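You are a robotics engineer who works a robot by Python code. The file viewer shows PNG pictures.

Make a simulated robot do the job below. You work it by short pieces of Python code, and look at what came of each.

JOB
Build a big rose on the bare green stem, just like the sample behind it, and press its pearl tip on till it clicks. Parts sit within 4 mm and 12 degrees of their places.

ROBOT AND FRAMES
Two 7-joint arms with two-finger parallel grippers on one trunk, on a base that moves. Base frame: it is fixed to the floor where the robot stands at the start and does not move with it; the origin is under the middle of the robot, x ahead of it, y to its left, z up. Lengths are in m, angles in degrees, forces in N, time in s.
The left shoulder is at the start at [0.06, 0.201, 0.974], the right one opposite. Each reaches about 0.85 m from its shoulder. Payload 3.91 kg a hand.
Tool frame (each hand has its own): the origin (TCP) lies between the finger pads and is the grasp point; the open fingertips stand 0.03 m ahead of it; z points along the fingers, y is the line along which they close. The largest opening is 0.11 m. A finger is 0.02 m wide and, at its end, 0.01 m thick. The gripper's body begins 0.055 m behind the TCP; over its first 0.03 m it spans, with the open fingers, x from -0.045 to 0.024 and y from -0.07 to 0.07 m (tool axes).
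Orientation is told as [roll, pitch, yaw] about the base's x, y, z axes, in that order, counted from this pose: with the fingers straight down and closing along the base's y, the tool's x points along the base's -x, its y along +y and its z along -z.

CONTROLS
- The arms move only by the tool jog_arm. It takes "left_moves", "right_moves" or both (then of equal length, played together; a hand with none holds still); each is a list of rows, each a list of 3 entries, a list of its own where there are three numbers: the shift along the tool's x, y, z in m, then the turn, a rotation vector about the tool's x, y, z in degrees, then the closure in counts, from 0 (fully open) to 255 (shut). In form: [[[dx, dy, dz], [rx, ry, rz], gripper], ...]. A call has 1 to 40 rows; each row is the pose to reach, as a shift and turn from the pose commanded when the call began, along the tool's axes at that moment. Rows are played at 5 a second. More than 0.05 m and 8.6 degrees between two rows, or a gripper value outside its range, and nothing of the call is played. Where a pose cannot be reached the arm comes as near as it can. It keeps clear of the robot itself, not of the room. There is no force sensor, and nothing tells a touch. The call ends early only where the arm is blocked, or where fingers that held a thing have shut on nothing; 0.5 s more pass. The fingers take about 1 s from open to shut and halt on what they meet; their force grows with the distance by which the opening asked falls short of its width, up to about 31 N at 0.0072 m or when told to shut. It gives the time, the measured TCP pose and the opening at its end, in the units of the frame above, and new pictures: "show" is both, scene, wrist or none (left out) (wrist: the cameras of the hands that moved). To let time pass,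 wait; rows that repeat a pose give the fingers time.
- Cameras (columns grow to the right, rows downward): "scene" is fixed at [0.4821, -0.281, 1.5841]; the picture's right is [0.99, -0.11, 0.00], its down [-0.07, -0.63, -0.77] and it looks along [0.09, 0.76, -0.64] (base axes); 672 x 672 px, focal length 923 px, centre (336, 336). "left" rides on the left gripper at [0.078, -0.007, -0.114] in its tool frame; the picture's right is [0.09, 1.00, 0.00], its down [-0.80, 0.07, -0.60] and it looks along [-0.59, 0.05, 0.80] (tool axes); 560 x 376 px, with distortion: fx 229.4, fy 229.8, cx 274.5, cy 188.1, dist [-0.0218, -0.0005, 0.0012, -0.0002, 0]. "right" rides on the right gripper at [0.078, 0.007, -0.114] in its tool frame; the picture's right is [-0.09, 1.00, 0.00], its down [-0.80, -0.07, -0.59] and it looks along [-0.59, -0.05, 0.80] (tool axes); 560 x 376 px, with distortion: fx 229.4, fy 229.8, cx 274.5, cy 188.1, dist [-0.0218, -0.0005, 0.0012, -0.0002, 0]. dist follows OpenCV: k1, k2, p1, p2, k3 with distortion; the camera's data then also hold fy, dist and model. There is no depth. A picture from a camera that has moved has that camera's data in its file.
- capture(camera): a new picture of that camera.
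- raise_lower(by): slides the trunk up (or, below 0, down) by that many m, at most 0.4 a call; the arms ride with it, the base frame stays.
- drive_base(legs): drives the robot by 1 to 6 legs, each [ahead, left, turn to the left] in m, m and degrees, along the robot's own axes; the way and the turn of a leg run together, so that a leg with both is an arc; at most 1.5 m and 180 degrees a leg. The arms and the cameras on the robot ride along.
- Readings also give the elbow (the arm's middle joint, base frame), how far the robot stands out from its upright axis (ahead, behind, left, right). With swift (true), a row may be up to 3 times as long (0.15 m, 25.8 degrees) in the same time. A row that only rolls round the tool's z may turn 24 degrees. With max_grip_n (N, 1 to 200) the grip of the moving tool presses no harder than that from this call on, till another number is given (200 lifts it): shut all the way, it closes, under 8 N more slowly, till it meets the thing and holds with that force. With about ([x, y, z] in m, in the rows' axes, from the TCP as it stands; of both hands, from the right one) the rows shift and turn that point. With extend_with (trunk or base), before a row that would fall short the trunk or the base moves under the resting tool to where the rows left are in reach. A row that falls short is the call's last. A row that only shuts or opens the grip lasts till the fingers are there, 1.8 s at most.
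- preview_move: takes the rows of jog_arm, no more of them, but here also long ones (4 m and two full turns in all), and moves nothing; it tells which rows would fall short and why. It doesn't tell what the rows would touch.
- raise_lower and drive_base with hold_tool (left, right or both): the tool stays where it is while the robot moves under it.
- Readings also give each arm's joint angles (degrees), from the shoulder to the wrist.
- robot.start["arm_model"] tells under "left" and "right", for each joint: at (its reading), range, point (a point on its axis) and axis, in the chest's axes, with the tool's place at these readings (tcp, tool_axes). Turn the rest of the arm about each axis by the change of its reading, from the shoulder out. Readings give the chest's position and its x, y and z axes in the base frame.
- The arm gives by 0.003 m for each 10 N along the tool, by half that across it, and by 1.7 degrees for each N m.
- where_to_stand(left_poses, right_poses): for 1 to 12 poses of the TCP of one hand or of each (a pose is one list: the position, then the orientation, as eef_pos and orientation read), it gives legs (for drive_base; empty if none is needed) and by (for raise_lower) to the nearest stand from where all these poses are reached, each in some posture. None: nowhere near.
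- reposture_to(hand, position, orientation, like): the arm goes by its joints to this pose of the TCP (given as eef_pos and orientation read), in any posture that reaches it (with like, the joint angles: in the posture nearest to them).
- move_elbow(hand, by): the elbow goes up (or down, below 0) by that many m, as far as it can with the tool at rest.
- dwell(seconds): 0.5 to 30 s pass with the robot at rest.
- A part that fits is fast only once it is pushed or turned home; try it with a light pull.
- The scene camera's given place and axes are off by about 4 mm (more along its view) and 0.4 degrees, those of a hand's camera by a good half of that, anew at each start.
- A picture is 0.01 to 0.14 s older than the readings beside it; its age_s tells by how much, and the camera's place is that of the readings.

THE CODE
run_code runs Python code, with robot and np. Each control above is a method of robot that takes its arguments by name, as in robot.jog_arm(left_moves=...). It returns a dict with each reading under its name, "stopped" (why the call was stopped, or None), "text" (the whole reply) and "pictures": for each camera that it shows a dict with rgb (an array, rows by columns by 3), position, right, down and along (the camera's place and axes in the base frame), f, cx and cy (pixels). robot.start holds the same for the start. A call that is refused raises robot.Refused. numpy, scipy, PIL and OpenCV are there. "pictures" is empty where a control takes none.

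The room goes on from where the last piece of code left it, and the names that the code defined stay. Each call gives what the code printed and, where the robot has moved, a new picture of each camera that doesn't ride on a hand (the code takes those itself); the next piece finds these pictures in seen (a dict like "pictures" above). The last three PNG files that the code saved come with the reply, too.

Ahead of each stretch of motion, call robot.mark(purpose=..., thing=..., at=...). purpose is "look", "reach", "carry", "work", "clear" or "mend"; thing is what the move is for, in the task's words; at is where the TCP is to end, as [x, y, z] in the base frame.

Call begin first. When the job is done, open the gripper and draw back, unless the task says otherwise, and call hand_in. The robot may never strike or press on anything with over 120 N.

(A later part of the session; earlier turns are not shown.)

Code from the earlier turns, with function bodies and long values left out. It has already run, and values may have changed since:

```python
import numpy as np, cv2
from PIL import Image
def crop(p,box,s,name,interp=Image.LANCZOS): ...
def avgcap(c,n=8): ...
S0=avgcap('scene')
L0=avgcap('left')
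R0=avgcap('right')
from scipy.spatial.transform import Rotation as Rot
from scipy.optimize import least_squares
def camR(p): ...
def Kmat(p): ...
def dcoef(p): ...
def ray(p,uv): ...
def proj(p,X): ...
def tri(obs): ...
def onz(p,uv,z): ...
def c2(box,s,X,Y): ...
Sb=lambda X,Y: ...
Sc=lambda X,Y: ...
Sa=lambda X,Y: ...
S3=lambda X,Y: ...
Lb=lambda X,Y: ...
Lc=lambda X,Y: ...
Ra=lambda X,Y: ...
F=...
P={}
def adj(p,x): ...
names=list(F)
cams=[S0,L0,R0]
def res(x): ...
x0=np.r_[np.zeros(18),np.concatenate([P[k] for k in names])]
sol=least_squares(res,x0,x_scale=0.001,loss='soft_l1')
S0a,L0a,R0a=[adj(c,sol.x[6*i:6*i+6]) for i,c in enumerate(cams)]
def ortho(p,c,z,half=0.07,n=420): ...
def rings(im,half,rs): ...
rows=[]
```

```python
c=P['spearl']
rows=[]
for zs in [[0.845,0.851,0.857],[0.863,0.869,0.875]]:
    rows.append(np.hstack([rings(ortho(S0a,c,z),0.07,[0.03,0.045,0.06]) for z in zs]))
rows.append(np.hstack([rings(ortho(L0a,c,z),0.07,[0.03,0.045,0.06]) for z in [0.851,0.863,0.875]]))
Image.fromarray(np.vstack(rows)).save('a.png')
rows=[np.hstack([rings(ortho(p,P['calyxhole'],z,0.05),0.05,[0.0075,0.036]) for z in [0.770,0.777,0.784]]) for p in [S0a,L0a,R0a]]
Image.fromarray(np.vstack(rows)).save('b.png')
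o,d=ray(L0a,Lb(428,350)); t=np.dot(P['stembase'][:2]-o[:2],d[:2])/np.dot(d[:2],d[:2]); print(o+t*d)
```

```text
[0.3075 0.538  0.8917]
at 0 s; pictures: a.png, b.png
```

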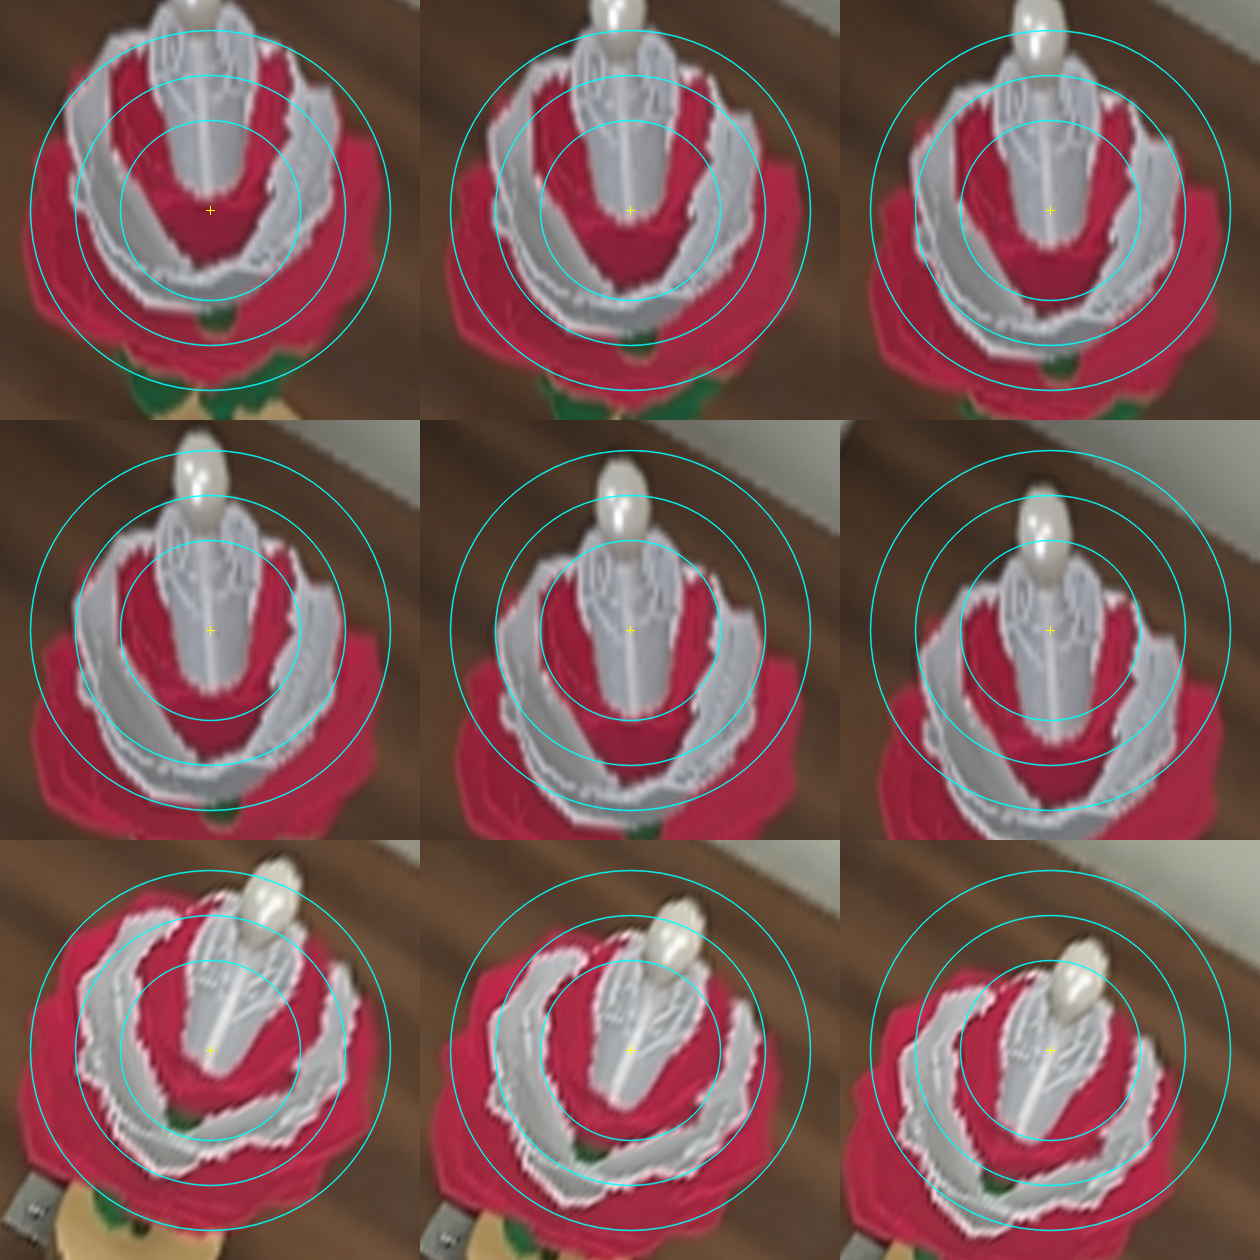

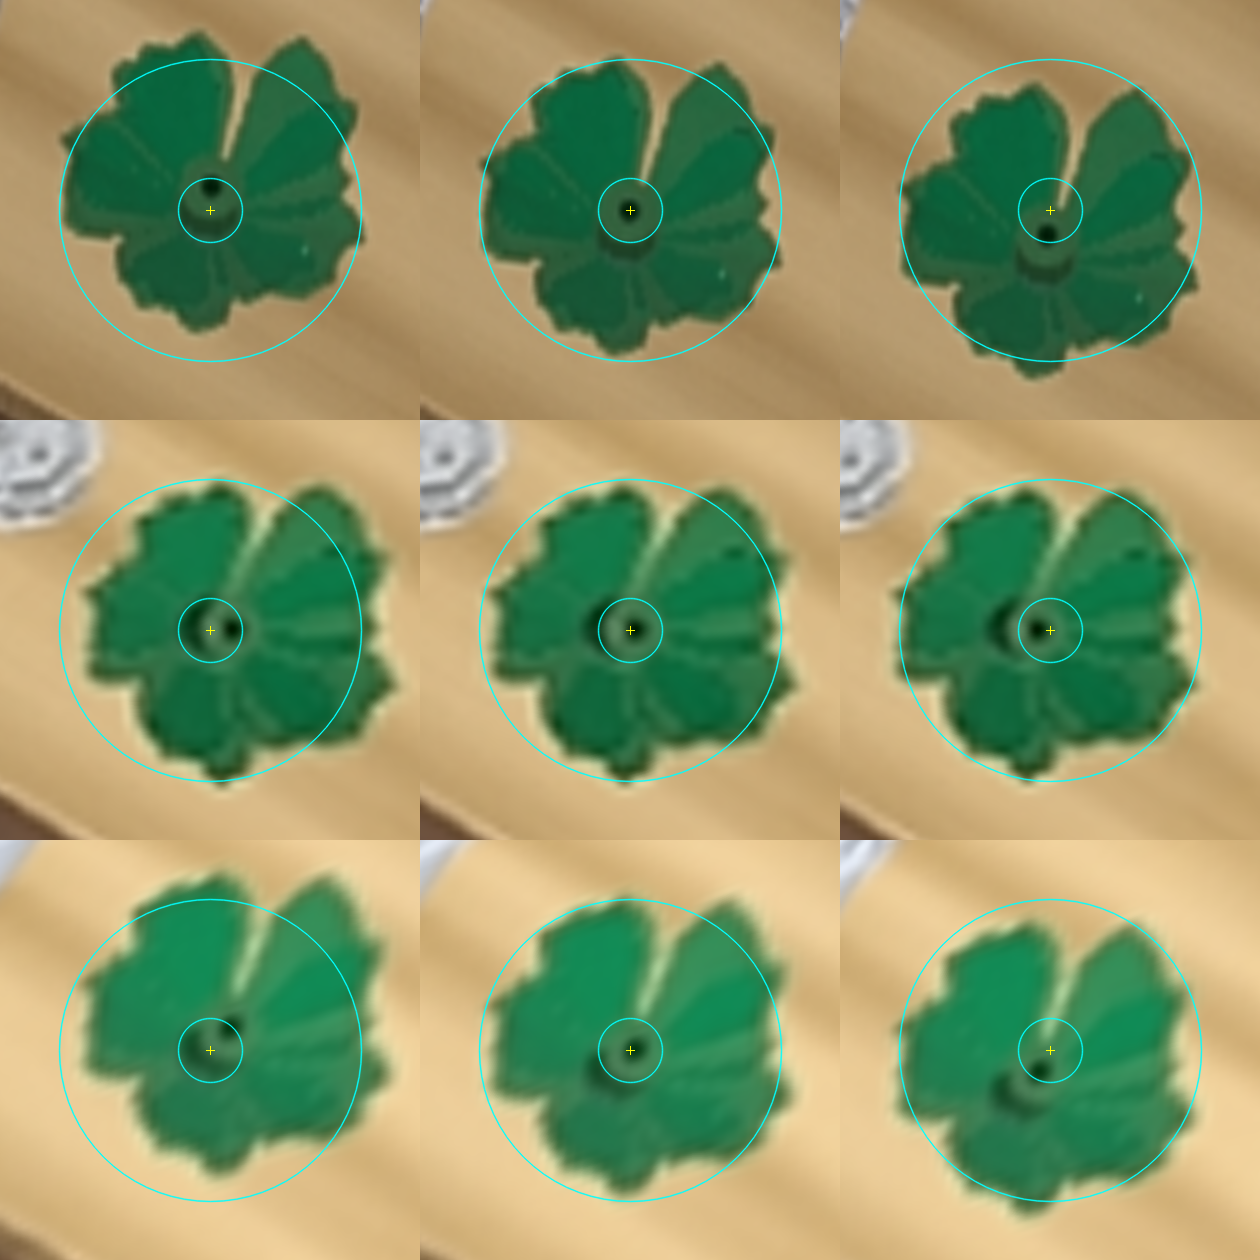

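```python
R00=np.diag([-1.,1,-1])
def Rof(rpy): return Rot.from_euler('xyz',rpy,degrees=True).as_matrix()@R00
def rpyof(R): return Rot.from_matrix(R@R00.T).as_euler('xyz',degrees=True)
def tiltR(az,slope,side=1):
    # tool comes from azimuth az, along a petal that rises at 'slope' deg; tool x tangential
    a=np.radians(az); s=np.radians(slope); er=np.array([np.cos(a),np.sin(a),0]); et=np.array([-np.sin(a),np.cos(a),0])
    z=-(er*np.cos(s)+np.array([0,0,np.sin(s)])); x=side*et; y=np.cross(z,x); return np.c_[x,y,z]
AM=robot.start['arm_model']
def fk(q,h='left'):
    m=AM[h]; R=np.eye(3); t=np.zeros(3); pts=[]
    for i in range(7):
        a=np.array(m['axis'][i]); a/=np.linalg.norm(a); p=np.array(m['point'][i]); pts.append(R@p+t)
        Ri=Rot.from_rotvec(a*np.radians(q[i]-m['at'][i])).as_matrix(); t=t+R@(p-Ri@p); R=R@Ri
    return R@np.array(m['tcp'])+t,R@np.array(m['tool_axes']).T,np.array(pts)
def ik(p,R,chest,q0,h='left'):
    lo,hi=np.array(AM[h]['range']).T
    def f(q):
        pp,RR,_=fk(q,h); return np.r_[(pp+chest-p)*1000,np.degrees(Rot.from_matrix(RR@R.T).as_rotvec())*3,(q-q0)*0.01]
    s=least_squares(f,np.clip(q0,lo+1,hi-1),bounds=(lo,hi)); return s.x,np.linalg.norm(s.fun[:6])
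stem=np.array([0.3075,0.538,0.893])
q0=np.array(AM['left']['at'])
for b in [(0,0),(0.10,0.04)]:
    ch=np.array([b[0],b[1],0.9746]); print(b)
    for k in ['calyxhole','midwhite','smallred','pearl']:
        q,e=ik(np.r_[P[k][:2],0.82],Rof([0,0,45]),ch,q0); print(' ',k,q.round(),round(e,1))
    q,e=ik(stem+[0,0,0.06],Rof([0,0,45]),ch,q0); print('  stem',q.round(),round(e,1))
    for az,side in [(180,1),(180,-1),(228,1),(228,-1),(290,-1)]:
        R=tiltR(az,45,side); er=np.array([np.cos(np.radians(az)),np.sin(np.radians(az)),0])
        for nm,c in [('pick',np.r_[P['bigred'][:2],0.81]),('put',stem+[0,0,0.04])]:
            q,e=ik(c+er*0.066,R,ch,q0); print('  ',az,side,nm,q.round(),round(e,1),(fk(q)[2][3]+ch).round(2))
print(robot.where_to_stand(left_poses=[[*P['midwhite'][:2],0.82,0,0,45],[*P['midwhite'][:2],0.93,0,0,45],[*P['smallred'][:2],0.82,0,0,45],[*stem[:2],0.96,0,0,45]])['text'])
```

```text
(0, 0)
  calyxhole [ 10.  43. -13.  75. -12.  57.  32.] 0.0
  midwhite [ 38.  72.   0.   2. -16.  91.   5.] 7.5
  smallred [ 18.  63.  -7.  33. -13.  78.  26.] 0.0
  pearl [ 27.  40. -12.  69. -10.  59.  13.] 0.0
  stem [ 29.   9. -20.  91. -11.  67.   1.] 0.0
   180 1 pick [44. 48.  7. 66. 30. 24. 17.] 0.0 [0.24 0.44 1.13]
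   180 1 put [ 44.  -0. -39. 114.  55.  55. -29.] 0.0 [0.06 0.32 1.29]
   180 -1 pick [  26.   50.  -28.   66. -110.  -35.   -3.] 0.0 [0.29 0.38 1.14]
   180 -1 put [ -40.  -71.  -58.  114.  -61.   61. -113.] 0.0 [-0.19  0.43  1.01]
   228 1 pick [ -8.  64. -61.  74.  40.  12.  91.] 0.0 [0.36 0.21 1.13]
   228 1 put [ 59. -16.   6. 138.  44.  -4.  35.] 0.0 [0.01 0.24 1.31]
   228 -1 pick [ 12.  51. -18.  74. -75.  21.  -1.] 0.0 [0.31 0.33 1.16]
   228 -1 put [  -5.  -24.  -44.  138. -101.   27.   -8.] 0.0 [-0.08  0.32  1.26]
   290 -1 pick [ 13.  86. -24.   2. -41.  83.   7.] 38.5 [0.39 0.28 0.97]
   290 -1 put [  8.  14. -10. 112. -67.  72.  39.] 0.0 [0.14 0.32 1.28]
(0.1, 0.04)
  calyxhole [  5.  29. -17. 102. -16.  44.  37.] 0.0
  midwhite [ 36.  43. -10.  61.  -8.  64.   5.] 0.0
  smallred [ 12.  42. -13.  75. -12.  57.  30.] 0.0
  pearl [ 25.  26. -17.  97. -12.  46.  13.] 0.0
  stem [ 27.  -8. -25. 109. -17.  64.  -2.] 0.0
   180 1 pick [64. 36. 27. 94. 32. 11.  4.] 0.0 [0.25 0.5  1.17]
   180 1 put [  7. -38. -69. 121.   8.  47.  -3.] 0.0 [-0.05  0.31  1.24]
   180 -1 pick [  37.   34.  -12.   94. -102.  -25.  -28.] 0.0 [0.31 0.44 1.2 ]
   180 -1 put [ -24.  -84.  -47.  121.  -56.   73. -121.] 0.0 [-0.15  0.38  0.96]
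   228 1 pick [  3.  40. -27. 101.  64. -20.  44.] 0.0 [0.38 0.34 1.21]
   228 1 put [ 50. -36. -20. 149.  26.   6.  33.] 0.0 [0.03 0.19 1.28]
   228 -1 pick [  30.   37.   10.  101. -115.   37.   28.] 0.0 [0.34 0.43 1.19]
   228 -1 put [ -1. -58. -37. 149. -85.  44. -39.] 0.0 [-0.13  0.3   1.14]
   290 -1 pick [  4.  68. -21.  44. -45.  78.  23.] 0.0 [0.47 0.3  1.08]
   290 -1 put [ 10.  -1.  -5. 132. -70.  74.  46.] 0.0 [0.15 0.36 1.29]
legs: [[0.15, 0.075, 0.0]]
by: 0.0
at 0 s; pictures: scene
```

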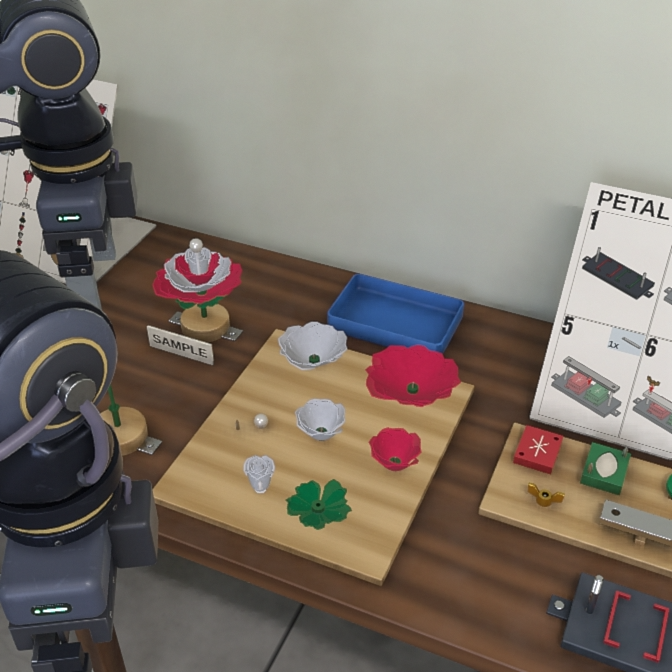

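```python
from scipy.spatial.transform import Slerp
last=robot.start
def pose(h='left',r=None):
    r=r or last; return np.array(r[h+'_eef_pos'],float),Rof(r[h+'_orientation'])
def brief(r=None):
    r=r or last
    print('t',r['time_s'],'stopped',r['stopped'],'L',r['left_eef_pos'],r['left_orientation'],'w',r['left_gripper_width'],'q',r['left_joint angles'],'chest',r.get('chest position'))
robot.mark(purpose='reach',thing='green calyx',at=[0.458,0.426,1.114])
last=robot.drive_base(legs=[[0.11,0.04,0]]); print(last['text'])
L1=avgcap('left'); R1=avgcap('right')
crop(L1,(0,0,560,376),2,'a.png',Image.BICUBIC); crop(R1,(360,0,560,200),5,'b.png',Image.BICUBIC)
```

```text
time_s: 1.6
left_eef_pos: [0.4578, 0.4263, 1.1137]
left_orientation: [0.0, 0.2, 0.0]
left_gripper_width: 0.1101
left_joint angles: [8.0, -2.6, -2.6, 83.2, -19.9, 95.3, -13.1]
left_elbow: [0.1537, 0.3511, 1.2915]
right_eef_pos: [0.4858, 0.0743, 1.1168]
right_orientation: [0.0, 0.2, -0.1]
right_gripper_width: 0.1098
right_joint angles: [-59.2, 28.6, -18.8, 72.0, -6.0, 94.3, 41.8]
right_elbow: [0.2527, -0.1328, 1.2993]
trunk travel left (down, up): [-0.418, 0.172]
robot x, y, heading: [0.1104, 0.0451, -0.1]
stands out: [0.43, 0.287, 0.457, 0.296]
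chest position: [0.1106, 0.0412, 0.974]
chest axes: [[1.0, -0.0001, -0.0016], [0.0001, 1.0, -0.0011], [0.0016, 0.0011, 1.0]]
at 2 s; pictures: scene, a.png, b.png
```

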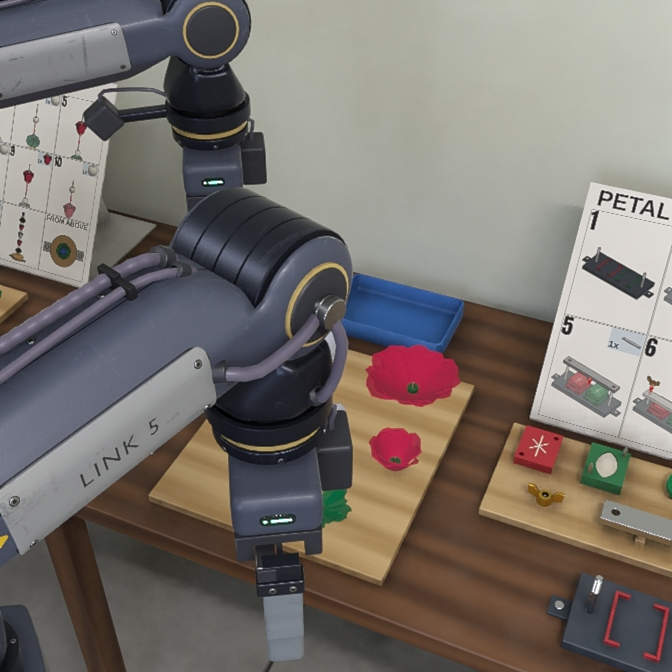

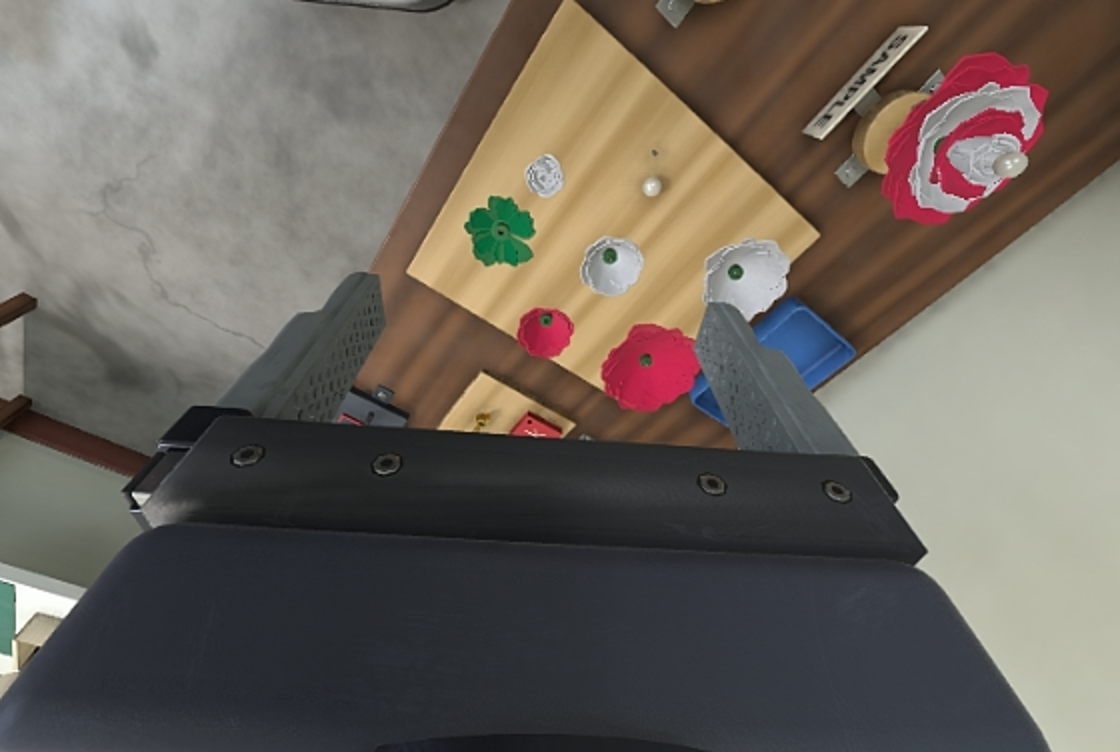

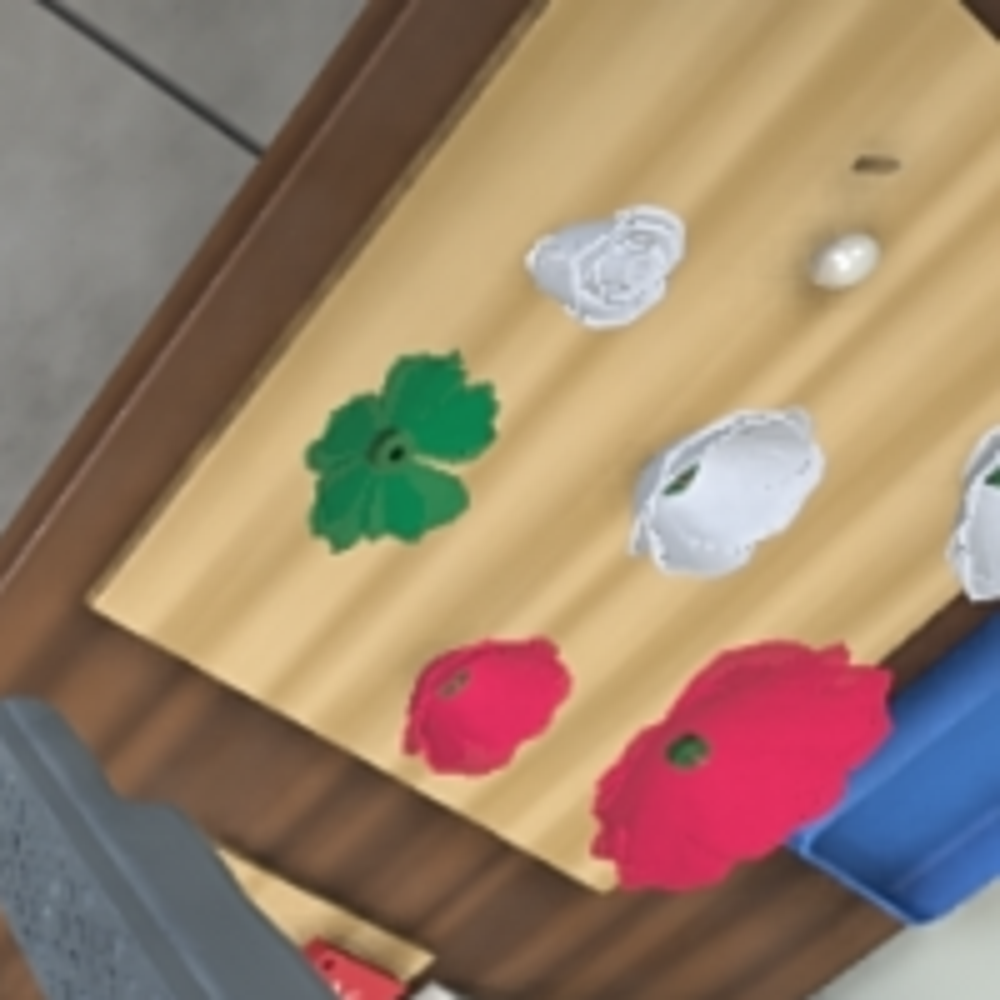

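```python
def cnt(w): return float(np.clip(255*(1-w/0.11),0,255))
def path_pts(pts,rad=0.03,n=12):
    pts=[np.array(p,float) for p in pts]; out=[pts[0]]
    for i in range(1,len(pts)-1):
        a,b,c=pts[i-1],pts[i],pts[i+1]; la=np.linalg.norm(b-a); lc=np.linalg.norm(c-b)
        r=rad[i-1] if np.ndim(rad) else rad
        ra=min(r,la*(0.95 if i==1 else 0.5)); rc=min(r,lc*(0.95 if i==len(pts)-2 else 0.5))
        s=b+(a-b)/la*ra; e=b+(c-b)/lc*rc
        for t in np.linspace(0,1,n): out.append((1-t)**2*s+2*t*(1-t)*b+t*t*e)
    out.append(pts[-1]); return np.array(out)
def plan(p0,R0_,vias,R1_=None,g0=0,g1=None,step=0.035,rstep=7,rad=0.03,n=None,rwin=(0,1),gwin=(0,1)):
    R1_=R0_ if R1_ is None else R1_; g1=g0 if g1 is None else g1
    pts=path_pts([p0]+list(vias),rad); s=np.r_[0,np.cumsum(np.linalg.norm(np.diff(pts,axis=0),axis=1))]; L=s[-1]
    rv=Rot.from_matrix(R0_.T@R1_).as_rotvec(degrees=True)
    n0=n
    n=n or max(2,int(np.ceil(1.3*L/step)))
    while True:
        t=np.arange(1,n+1)/n; u=0.4*t+0.6*(3*t*t-2*t**3)
        ur=np.clip((u-rwin[0])/(rwin[1]-rwin[0]),0,1); ug=np.clip((u-gwin[0])/(gwin[1]-gwin[0]),0,1)
        if n0 or n>=40 or np.max(np.diff(np.r_[0,ur]))*np.linalg.norm(rv)<=rstep: break
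        n+=1
    rows=[]
    for a,b,c in zip(u,ur,ug):
        p=np.array([np.interp(a*L,s,pts[:,k]) for k in range(3)])
        rows.append([(R0_.T@(p-p0)).round(5).tolist(),(rv*b).round(3).tolist(),int(round(g0+(g1-g0)*c))])
    return rows
G=0; LOG=[]
CMD=list(pose())
def play(rows,**kw):
    global last,G
    last=robot.jog_arm(left_moves=rows,**kw); G=rows[-1][2]
    p,R=CMD; CMD[0]=p+R@np.array(rows[-1][0]); CMD[1]=R@Rot.from_rotvec(rows[-1][1],degrees=True).as_matrix()
    LOG.append((CMD[0].copy(),CMD[1].copy(),last)); brief()
    print('   meas-cmd mm',((pose()[0]-CMD[0])*1000).round(1),'deg',Rot.from_matrix(pose()[1]@CMD[1].T).as_rotvec(degrees=True).round(2))
    if last['stopped']: print(last['text'])
    return last
def go(vias,R=None,g=None,kw={},**k): return play(plan(CMD[0],CMD[1],vias,R,G,g,**k),**kw)
V={}
def snap(name,scene=True,n=6):
    V[name]=dict(L=avgcap('left',n),S=avgcap('scene',n) if scene else None,pose=pose(),cmd=(CMD[0].copy(),CMD[1].copy()),w=last['left_gripper_width']); return V[name]
YAW=32; RV=Rof([0,0,YAW])
tgt=np.r_[P['calyxhole'][:2],0.86]
rl=plan(*CMD,[tgt+[0,0,0.07],tgt],RV,0,cnt(0.085),rad=0.06,n=12)
pr,Rr=pose('right'); rr=plan(pr,Rr,[pr+[-0.08,-0.30,0]],n=12)
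print(robot.preview_move(left_moves=rl,right_moves=rr)['text'])
robot.mark(purpose='reach',thing='green calyx',at=tgt.round(4).tolist())
play(rl,right_moves=rr)
v=snap('c1'); crop(v['L'],(0,0,560,376),2,'a.png',Image.BICUBIC); crop(v['L'],(180,40,380,200),6,'b.png',Image.BICUBIC)
```

```text
every row is in reach
t 4.9 stopped None L [0.5366, 0.3821, 0.8618] [0.0, -0.1, 32.1] w 0.0848 q [9.3, 21.8, -7.6, 103.1, -21.2, 51.3, 28.6] chest [0.1116, 0.0398, 0.9728]
   meas-cmd mm [-0.9 -1.7  1.8] deg [ 0.05 -0.08  0.1 ]
at 5 s; pictures: scene, a.png, b.png
```

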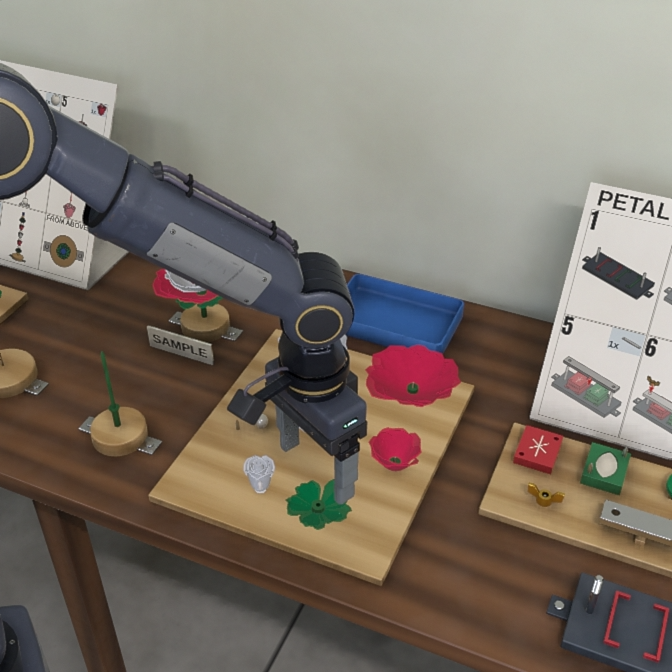

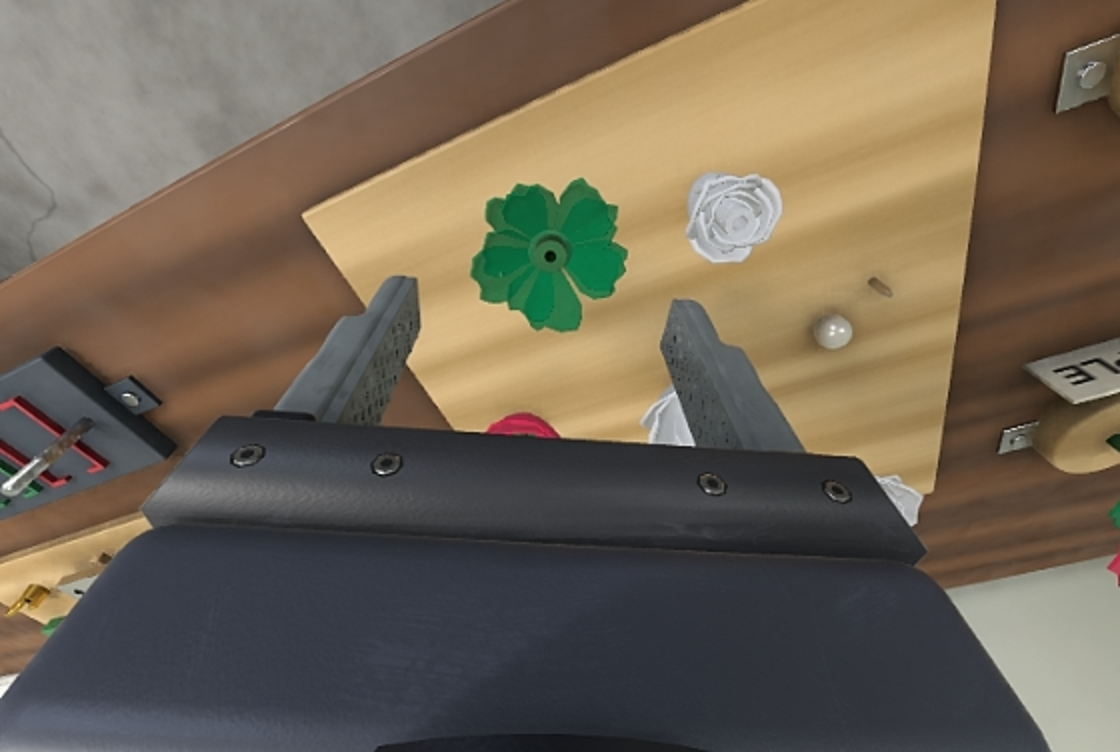

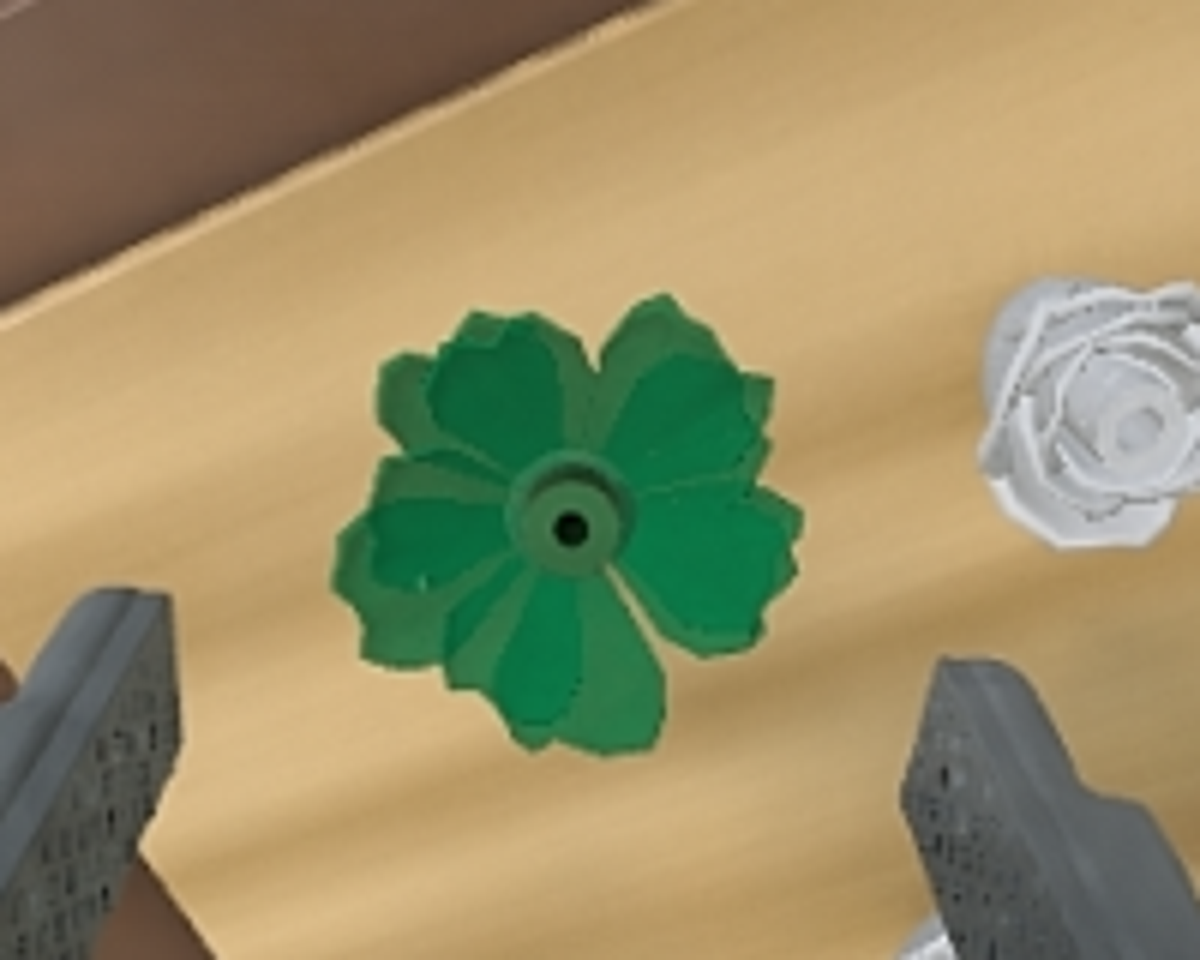

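```python
def patch(p,uv,half=12,s=12,mark=True,label=''):
    # patch centred on uv (edge coordinates); centre of the patch = uv
    n=2*half*s; g=(np.arange(n)+0.5)/s-half; xx,yy=np.meshgrid(g+uv[0]-0.5,g+uv[1]-0.5)
    im=cv2.remap(p['rgb'],xx.astype(np.float32),yy.astype(np.float32),cv2.INTER_CUBIC)
    if mark: cv2.drawMarker(im,(n//2,n//2),(255,0,255),cv2.MARKER_CROSS,9)
    cv2.putText(im,label,(3,14),0,0.5,(255,255,0),1,cv2.LINE_AA); im[0]=255; im[:,0]=255; return im
def sheet(ims,cols,name):
    while len(ims)%cols: ims.append(np.zeros_like(ims[0]))
    Image.fromarray(np.vstack([np.hstack(ims[i:i+cols]) for i in range(0,len(ims),cols)])).save(name)
v=V['c1']
crop(v['S'],(70,340,170,460),9,'a.png',Image.BICUBIC)
ks=['pearl','calyxhole','cornerFR','cornerBL','screw','sscrew','budtop','pinbase']
ims=[patch(p,proj(p,P[k])[0],15,10,label=k) for p in [v['L'],L1] for k in ks]
sheet(ims,4,'b.png')
def tool2w(v,x): return v['pose'][0]+np.array(x)@v['pose'][1].T
ims=[]
for cam in [v['L'],adj(v['S'],sol.x[:6])]:
  for sy in [-1,1]:
    for sx in [1,-1]:
        ims.append(patch(cam,proj(cam,tool2w(v,[0.01*sx,sy*v['w']/2,0.03]))[0],15,10,label=f'x{sx} y{sy}'))
sheet(ims,4,'c.png')
print(v['pose'][1].T@(v['L']['position']-v['pose'][0]), v['pose'][1].T@camR(v['L']))
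```

```text
[ 0.0753 -0.0074 -0.113 ] [[ 0.0866 -0.8014 -0.5919]
 [ 0.9962  0.0688  0.0527]
 [-0.0015 -0.5942  0.8043]]
at 5 s; pictures: a.png, b.png, c.png
```

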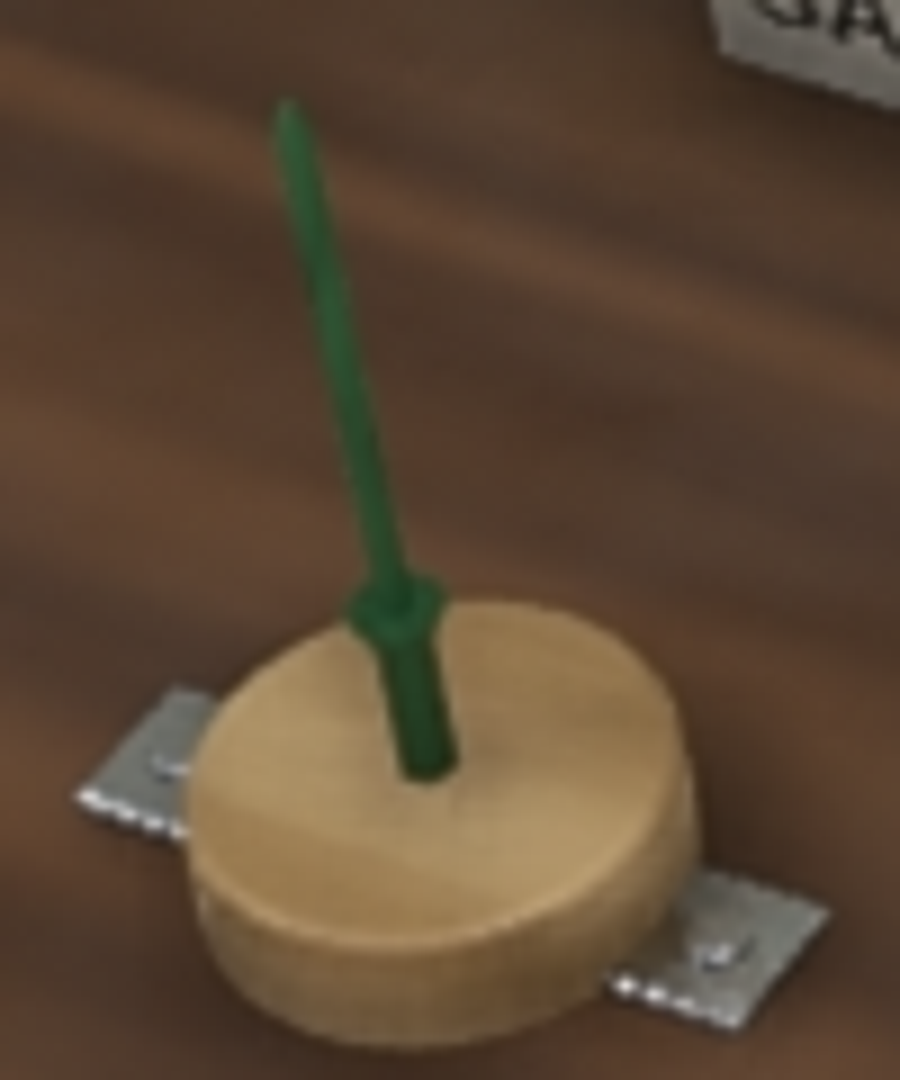

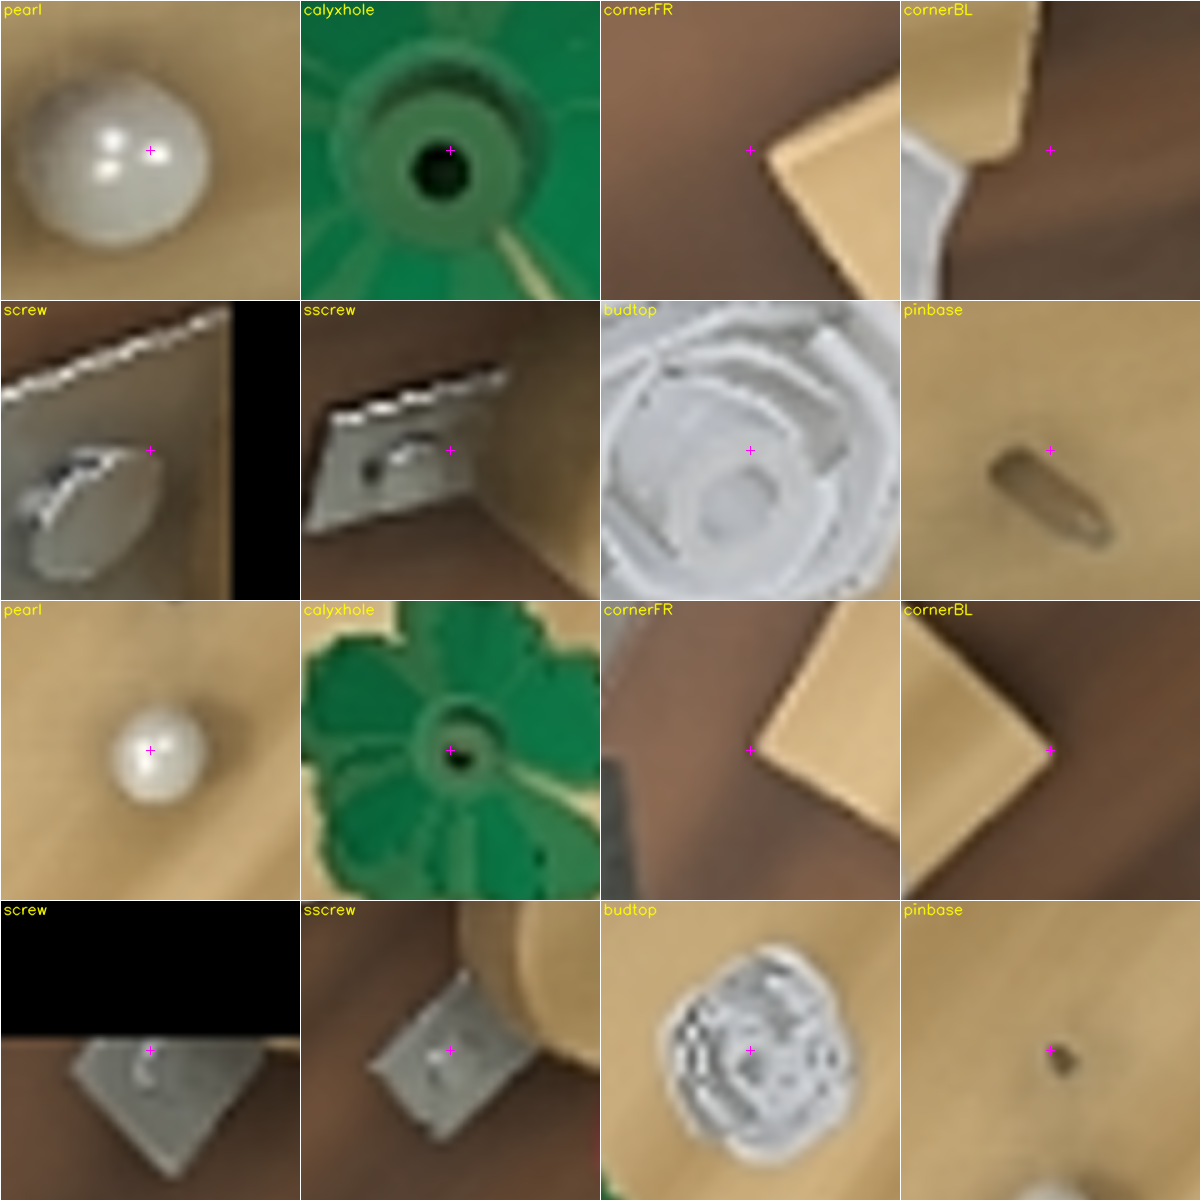

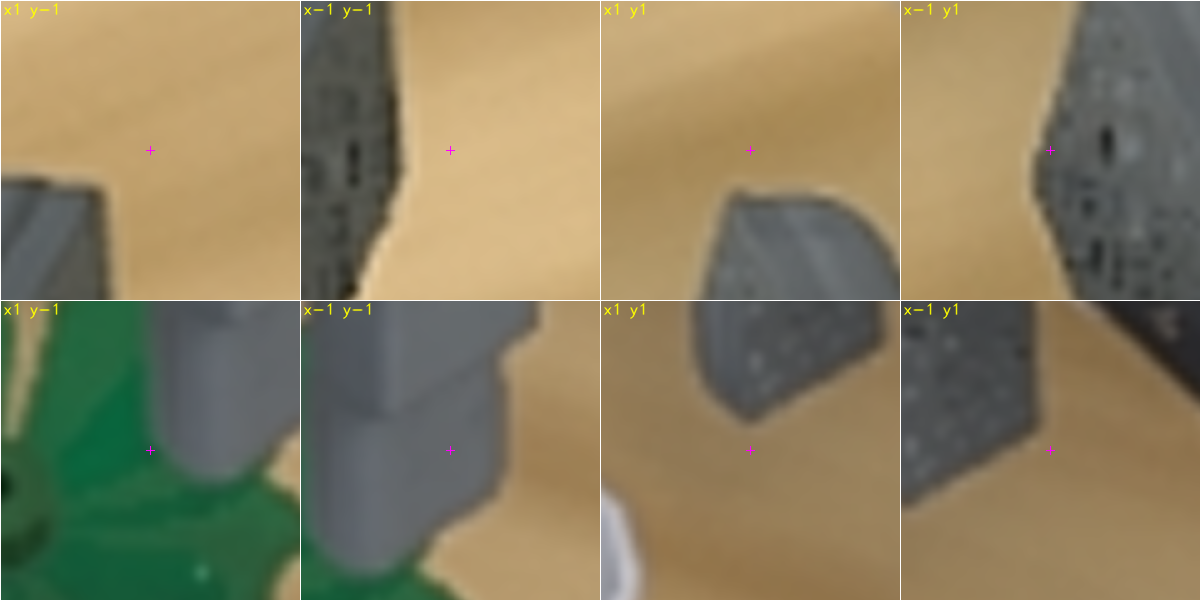

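```python
r=robot.capture(camera='left'); print(r['text']); print(r['pictures']['left']['position'], v['L']['position'])
p0,R0s=pose('left',robot.start); print(R0s.T@(L0['position']-p0))
```

```text
taken
[0.4766 0.3357 0.9747] [0.4766 0.3357 0.9747]
[ 0.0777 -0.0067 -0.1143]
at 5 s; pictures: none, as the robot has not moved
```

```python
MT=R0s.T@(L0['position']-p0); MR=R0s.T@camR(L0)
def toolpose(L):
    R=camR(L)@MR.T; return np.array(L['position'])-R@MT,R
def snap(name,scene=True,n=6):
    S=avgcap('scene',n) if scene else None; L=avgcap('left',n)
    if scene: S=avgcap('scene',n)
    V[name]=dict(L=L,S=S,pose=toolpose(L),cmd=(CMD[0].copy(),CMD[1].copy()),w=last['left_gripper_width'])
    p,R=V[name]['pose']; print(name,'settled',p,rpyof(R).round(2),'- cmd',((p-CMD[0])*1000).round(1)); return V[name]
v=V['c1']; oldpose=v['pose']
def pk(p,X,x,y,s=10): return proj(p,X)[0]+(np.array([x%300,y%300])-150)/s
fin={(sx,sy):oldpose[0]+oldpose[1]@np.array([0.01*sx,sy*v['w']/2,0.03]) for sx in(1,-1) for sy in (1,-1)}
Sadj=adj(v['S'],sol.x[:6])
FING=[('c1','L',1,-1,pk(v['L'],fin[1,-1],104,186)),('c1','L',-1,-1,pk(v['L'],fin[-1,-1],404,185)),('c1','L',1,1,pk(v['L'],fin[1,1],730,190)),('c1','L',-1,1,pk(v['L'],fin[-1,1],1030,185)),
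      ('c1','S',1,1,pk(Sadj,fin[1,1],748,425)),('c1','S',-1,1,pk(Sadj,fin[-1,1],1040,428))]
v['pose']=toolpose(v['L']); print(v['pose'][0],(v['pose'][0]-CMD[0])*1000)
V['0']=dict(L=L0,pose=toolpose(L0)); V['1']=dict(L=L1,pose=toolpose(L1))
OBS=[]  # (feature, view, uv)
for k in names:
    for p,uv in F[k]:
        if k in('screw','sscrew','budtop','stembase','stemcollar','sbase'): continue
        OBS.append((k,'S' if p is S0 else '0' if p is L0 else 'R',uv))
for k,xy in dict(pearl=(113,160),calyxhole=(441,172),cornerFR=(763,156),cornerBL=(1019,156),pinbase=(1008,466),budhole=(738,502)).items():
    OBS.append((k,'c1',pk(v['L'],P['budtop' if k=='budhole' else k],*xy)))
for k,xy in dict(pearl=(158,755),calyxhole=(460,757),cornerFR=(754,745),cornerBL=(1056,753),pinbase=(1058,1056),budhole=(752,1066)).items():
    OBS.append((k,'1',pk(L1,P['budtop' if k=='budhole' else k],*xy)))
OBS.append(('budhole','0',Lc(403,467)))
Ss=lambda X,Y:c2((70,340),9,X,Y)
OBS+=[('tabA','S',Ss(832,912)),('tabA','0',Lb(146,454)),('tabA','1',pk(L1,P['screw'],172,1180)),('tabA','R',Ra(863,128)),
      ('tabB','S',Ss(738,1028)),('tabB','0',Lb(93,405)),('tabB','1',pk(L1,P['screw'],70,1068)),('tabB','R',Ra(818,82)),
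      ('tabC','S',Ss(76,795)),('tabC','0',Lb(363,77)),('tabD','S',Ss(175,684)),('tabD','0',Lb(416,133)),
      ('stemtip','S',Ss(287,100)),('stemtip','0',Lb(438,355)),('collar','S',Ss(395,603)),('collar','0',Lb(297,297))]
for k in set(o[0] for o in OBS):
    if k not in P:
        P[k]=tri([({'S':S0a,'R':R0a}.get(vw) or V[vw]['L'],uv) for kk,vw,uv in OBS if kk==k])[0]
CAL=dict(S=sol.x[:6].copy(),R=sol.x[12:18].copy(),H=np.zeros(6),fg=np.array([0.009,0.03]))
DP={}
def vpose(name,dp=None):
    p,R=V[name]['pose']; d=DP.get(name,np.zeros(6)) if dp is None else dp
    return p+d[:3],Rot.from_rotvec(d[3:]).as_matrix()@R
def camfrom(p,R,H=None,base=None):
    H=CAL['H'] if H is None else H; q=dict(base or L0); q['position']=p+R@(MT+H[:3])
    q['right'],q['down'],q['along']=(R@Rot.from_rotvec(H[3:]).as_matrix()@MR).T; return q
def LC(name): return camfrom(*vpose(name),base=V[name]['L'])
def SC(name=None): return adj(V[name]['S'] if name else S0,CAL['S'])
def BA(sp=0.0005,sr=0.08,verbose=True):
    feats=sorted(set(o[0] for o in OBS)); views=sorted((set(o[1] for o in OBS)|set(f[0] for f in FING))-{'S','R'})
    def unpack(x):
        return dict(S=x[:6],R=x[6:12],H=x[12:18],fg=x[18:20]),{w:x[20+6*i:26+6*i] for i,w in enumerate(views)},{k:x[20+6*len(views)+3*j:][:3] for j,k in enumerate(feats)}
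    byv={w:[o for o in OBS if o[1]==w] for w in views+['S','R']}
    def f(x,rep=False):
        C,D,X=unpack(x); ps={w:vpose(w,D[w]) for w in views}
        cs={w:camfrom(*ps[w],C['H']) for w in views}; cs['S']=adj(S0,C['S']); cs['R']=adj(R0,C['R']); r=[]
        for w,os in byv.items():
            if os:
                e=proj(cs[w],np.array([X[o[0]] for o in os]))-np.array([o[2] for o in os]); r+=list(e.ravel()/0.35)
                if rep: print(w,'rms',np.sqrt((e**2).mean()).round(2),[(o[0],ee.round(1)) for o,ee in zip(os,e) if np.abs(ee).max()>0.8])
        for w,c,sx,sy,uv in FING:
            Xf=ps[w][0]+ps[w][1]@np.array([C['fg'][0]*sx,sy*V[w]['w']/2,C['fg'][1]])
            e=proj(cs[w] if c=='L' else cs['S'],Xf)[0]-uv; r+=list(e/0.5)
            if rep and np.abs(e).max()>0.8: print('fing',w,c,sx,sy,e.round(1))
        for k,s in [('S',1),('R',0.6),('H',0.6)]: r+=list(C[k][:3]/(0.004*s))+list(C[k][3:]/np.radians(0.4*s))
        r+=[(C['fg'][0]-0.0095)/0.001,(C['fg'][1]-0.03)/0.001]
        for w in views: r+=list(D[w][:3]/sp)+list(D[w][3:]/np.radians(sr))
        r+=[(X['cornerFL'][2]-X[k][2])/0.0003 for k in ['cornerFR','cornerBL']]+[(X['tabA'][2]-X[k][2])/0.0003 for k in ['tabB','tabC','tabD']]
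        r+=list((X['stemtip'][:2]-X['collar'][:2])/0.0002)
        return np.array(r)
    x0=np.r_[CAL['S'],CAL['R'],CAL['H'],CAL['fg'],np.concatenate([DP.get(w,np.zeros(6)) for w in views]),np.concatenate([P[k] for k in feats])]
    s=least_squares(f,x0,x_scale=0.001,loss='soft_l1',max_nfev=40); C,D,X=unpack(s.x); CAL.update(C); DP.update(D); P.update(X)
    if verbose:
        f(s.x,True); print('cost',s.cost); print({k:(c*1000).round(1) for k,c in C.items()}); print({k:(c*1000).round(1) for k,c in D.items()})
        for k in feats: print(k,X[k])
BA()
```

```text
[0.5387 0.383  0.8605] [ 1.2171 -0.8147  0.4988]
0 rms 0.15 []
1 rms 0.17 []
c1 rms 0.14 []
S rms 0.31 [('cornerFL', array([-1.2,  0.2]))]
R rms 0.23 []
cost 24.742016160256767
{'S': array([-2.9, -5.9, -1.2, -3.3,  2.5, -8.2]), 'R': array([ 1. ,  3.3, -4.1, -2.7, -1.8,  1.5]), 'H': array([-1.6,  1.4,  3.8, -2.9,  1.3, -1.8]), 'fg': array([ 9.7, 28.7])}
{'0': array([ 0. ,  0.3,  0.2,  2. , -0.1,  0.5]), '1': array([ 0. , -0.2,  0. , -0.6, -0.1, -0.3]), 'c1': array([-0.1, -0.1, -0.1, -0.8, -0.1,  0.3])}
bigred [0.6823 0.5662 0.7676]
budhole [0.4775 0.4256 0.8055]
calyxhole [0.5408 0.3878 0.7686]
collar [0.3088 0.542  0.8008]
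cornerBL [0.5162 0.7156 0.7605]
cornerFL [0.3495 0.4326 0.7604]
cornerFR [0.5962 0.2869 0.7604]
midwhite [0.5621 0.6386 0.7692]
pearl [0.4844 0.5288 0.7686]
pinbase [0.4556 0.5262 0.76  ]
smallred [0.6378 0.4419 0.7702]
smallwhite [0.5566 0.5011 0.7704]
spearl [0.4176 0.7477 0.8885]
stemtip [0.3088 0.542  0.8904]
tabA [0.3616 0.5255 0.7518]
tabB [0.349  0.5052 0.7517]
tabC [0.2565 0.5607 0.7518]
tabD [0.2682 0.581  0.7518]
at 5 s; pictures: none, as the robot has not moved
```

```python
ims=[]
for nm,c in [('S',SC()),('c1',LC('c1')),('L0',LC('0')),('L1',LC('1')),('R0',adj(R0,CAL['R'])),('R1',adj(R1,CAL['R']))]:
    ims.append(patch(c,proj(c,P['pearl'])[0],14,14,False,nm))
for nm,c in [('S',SC()),('L0',LC('0')),('L1',LC('1'))]:
    ims.append(patch(c,proj(c,P['spearl'])[0],14,14,False,'sample '+nm))
sheet(ims,3,'a.png')
c=LC('c1')
Image.fromarray(np.hstack([rings(ortho(c,P['calyxhole'],0.773,0.05,600),0.05,[0.0075,0.03,0.036]),rings(ortho(SC(),P['calyxhole'],0.773,0.05,600),0.05,[0.0075,0.03,0.036])])).save('b.png')
```

```text
at 5 s; pictures: a.png, b.png
```

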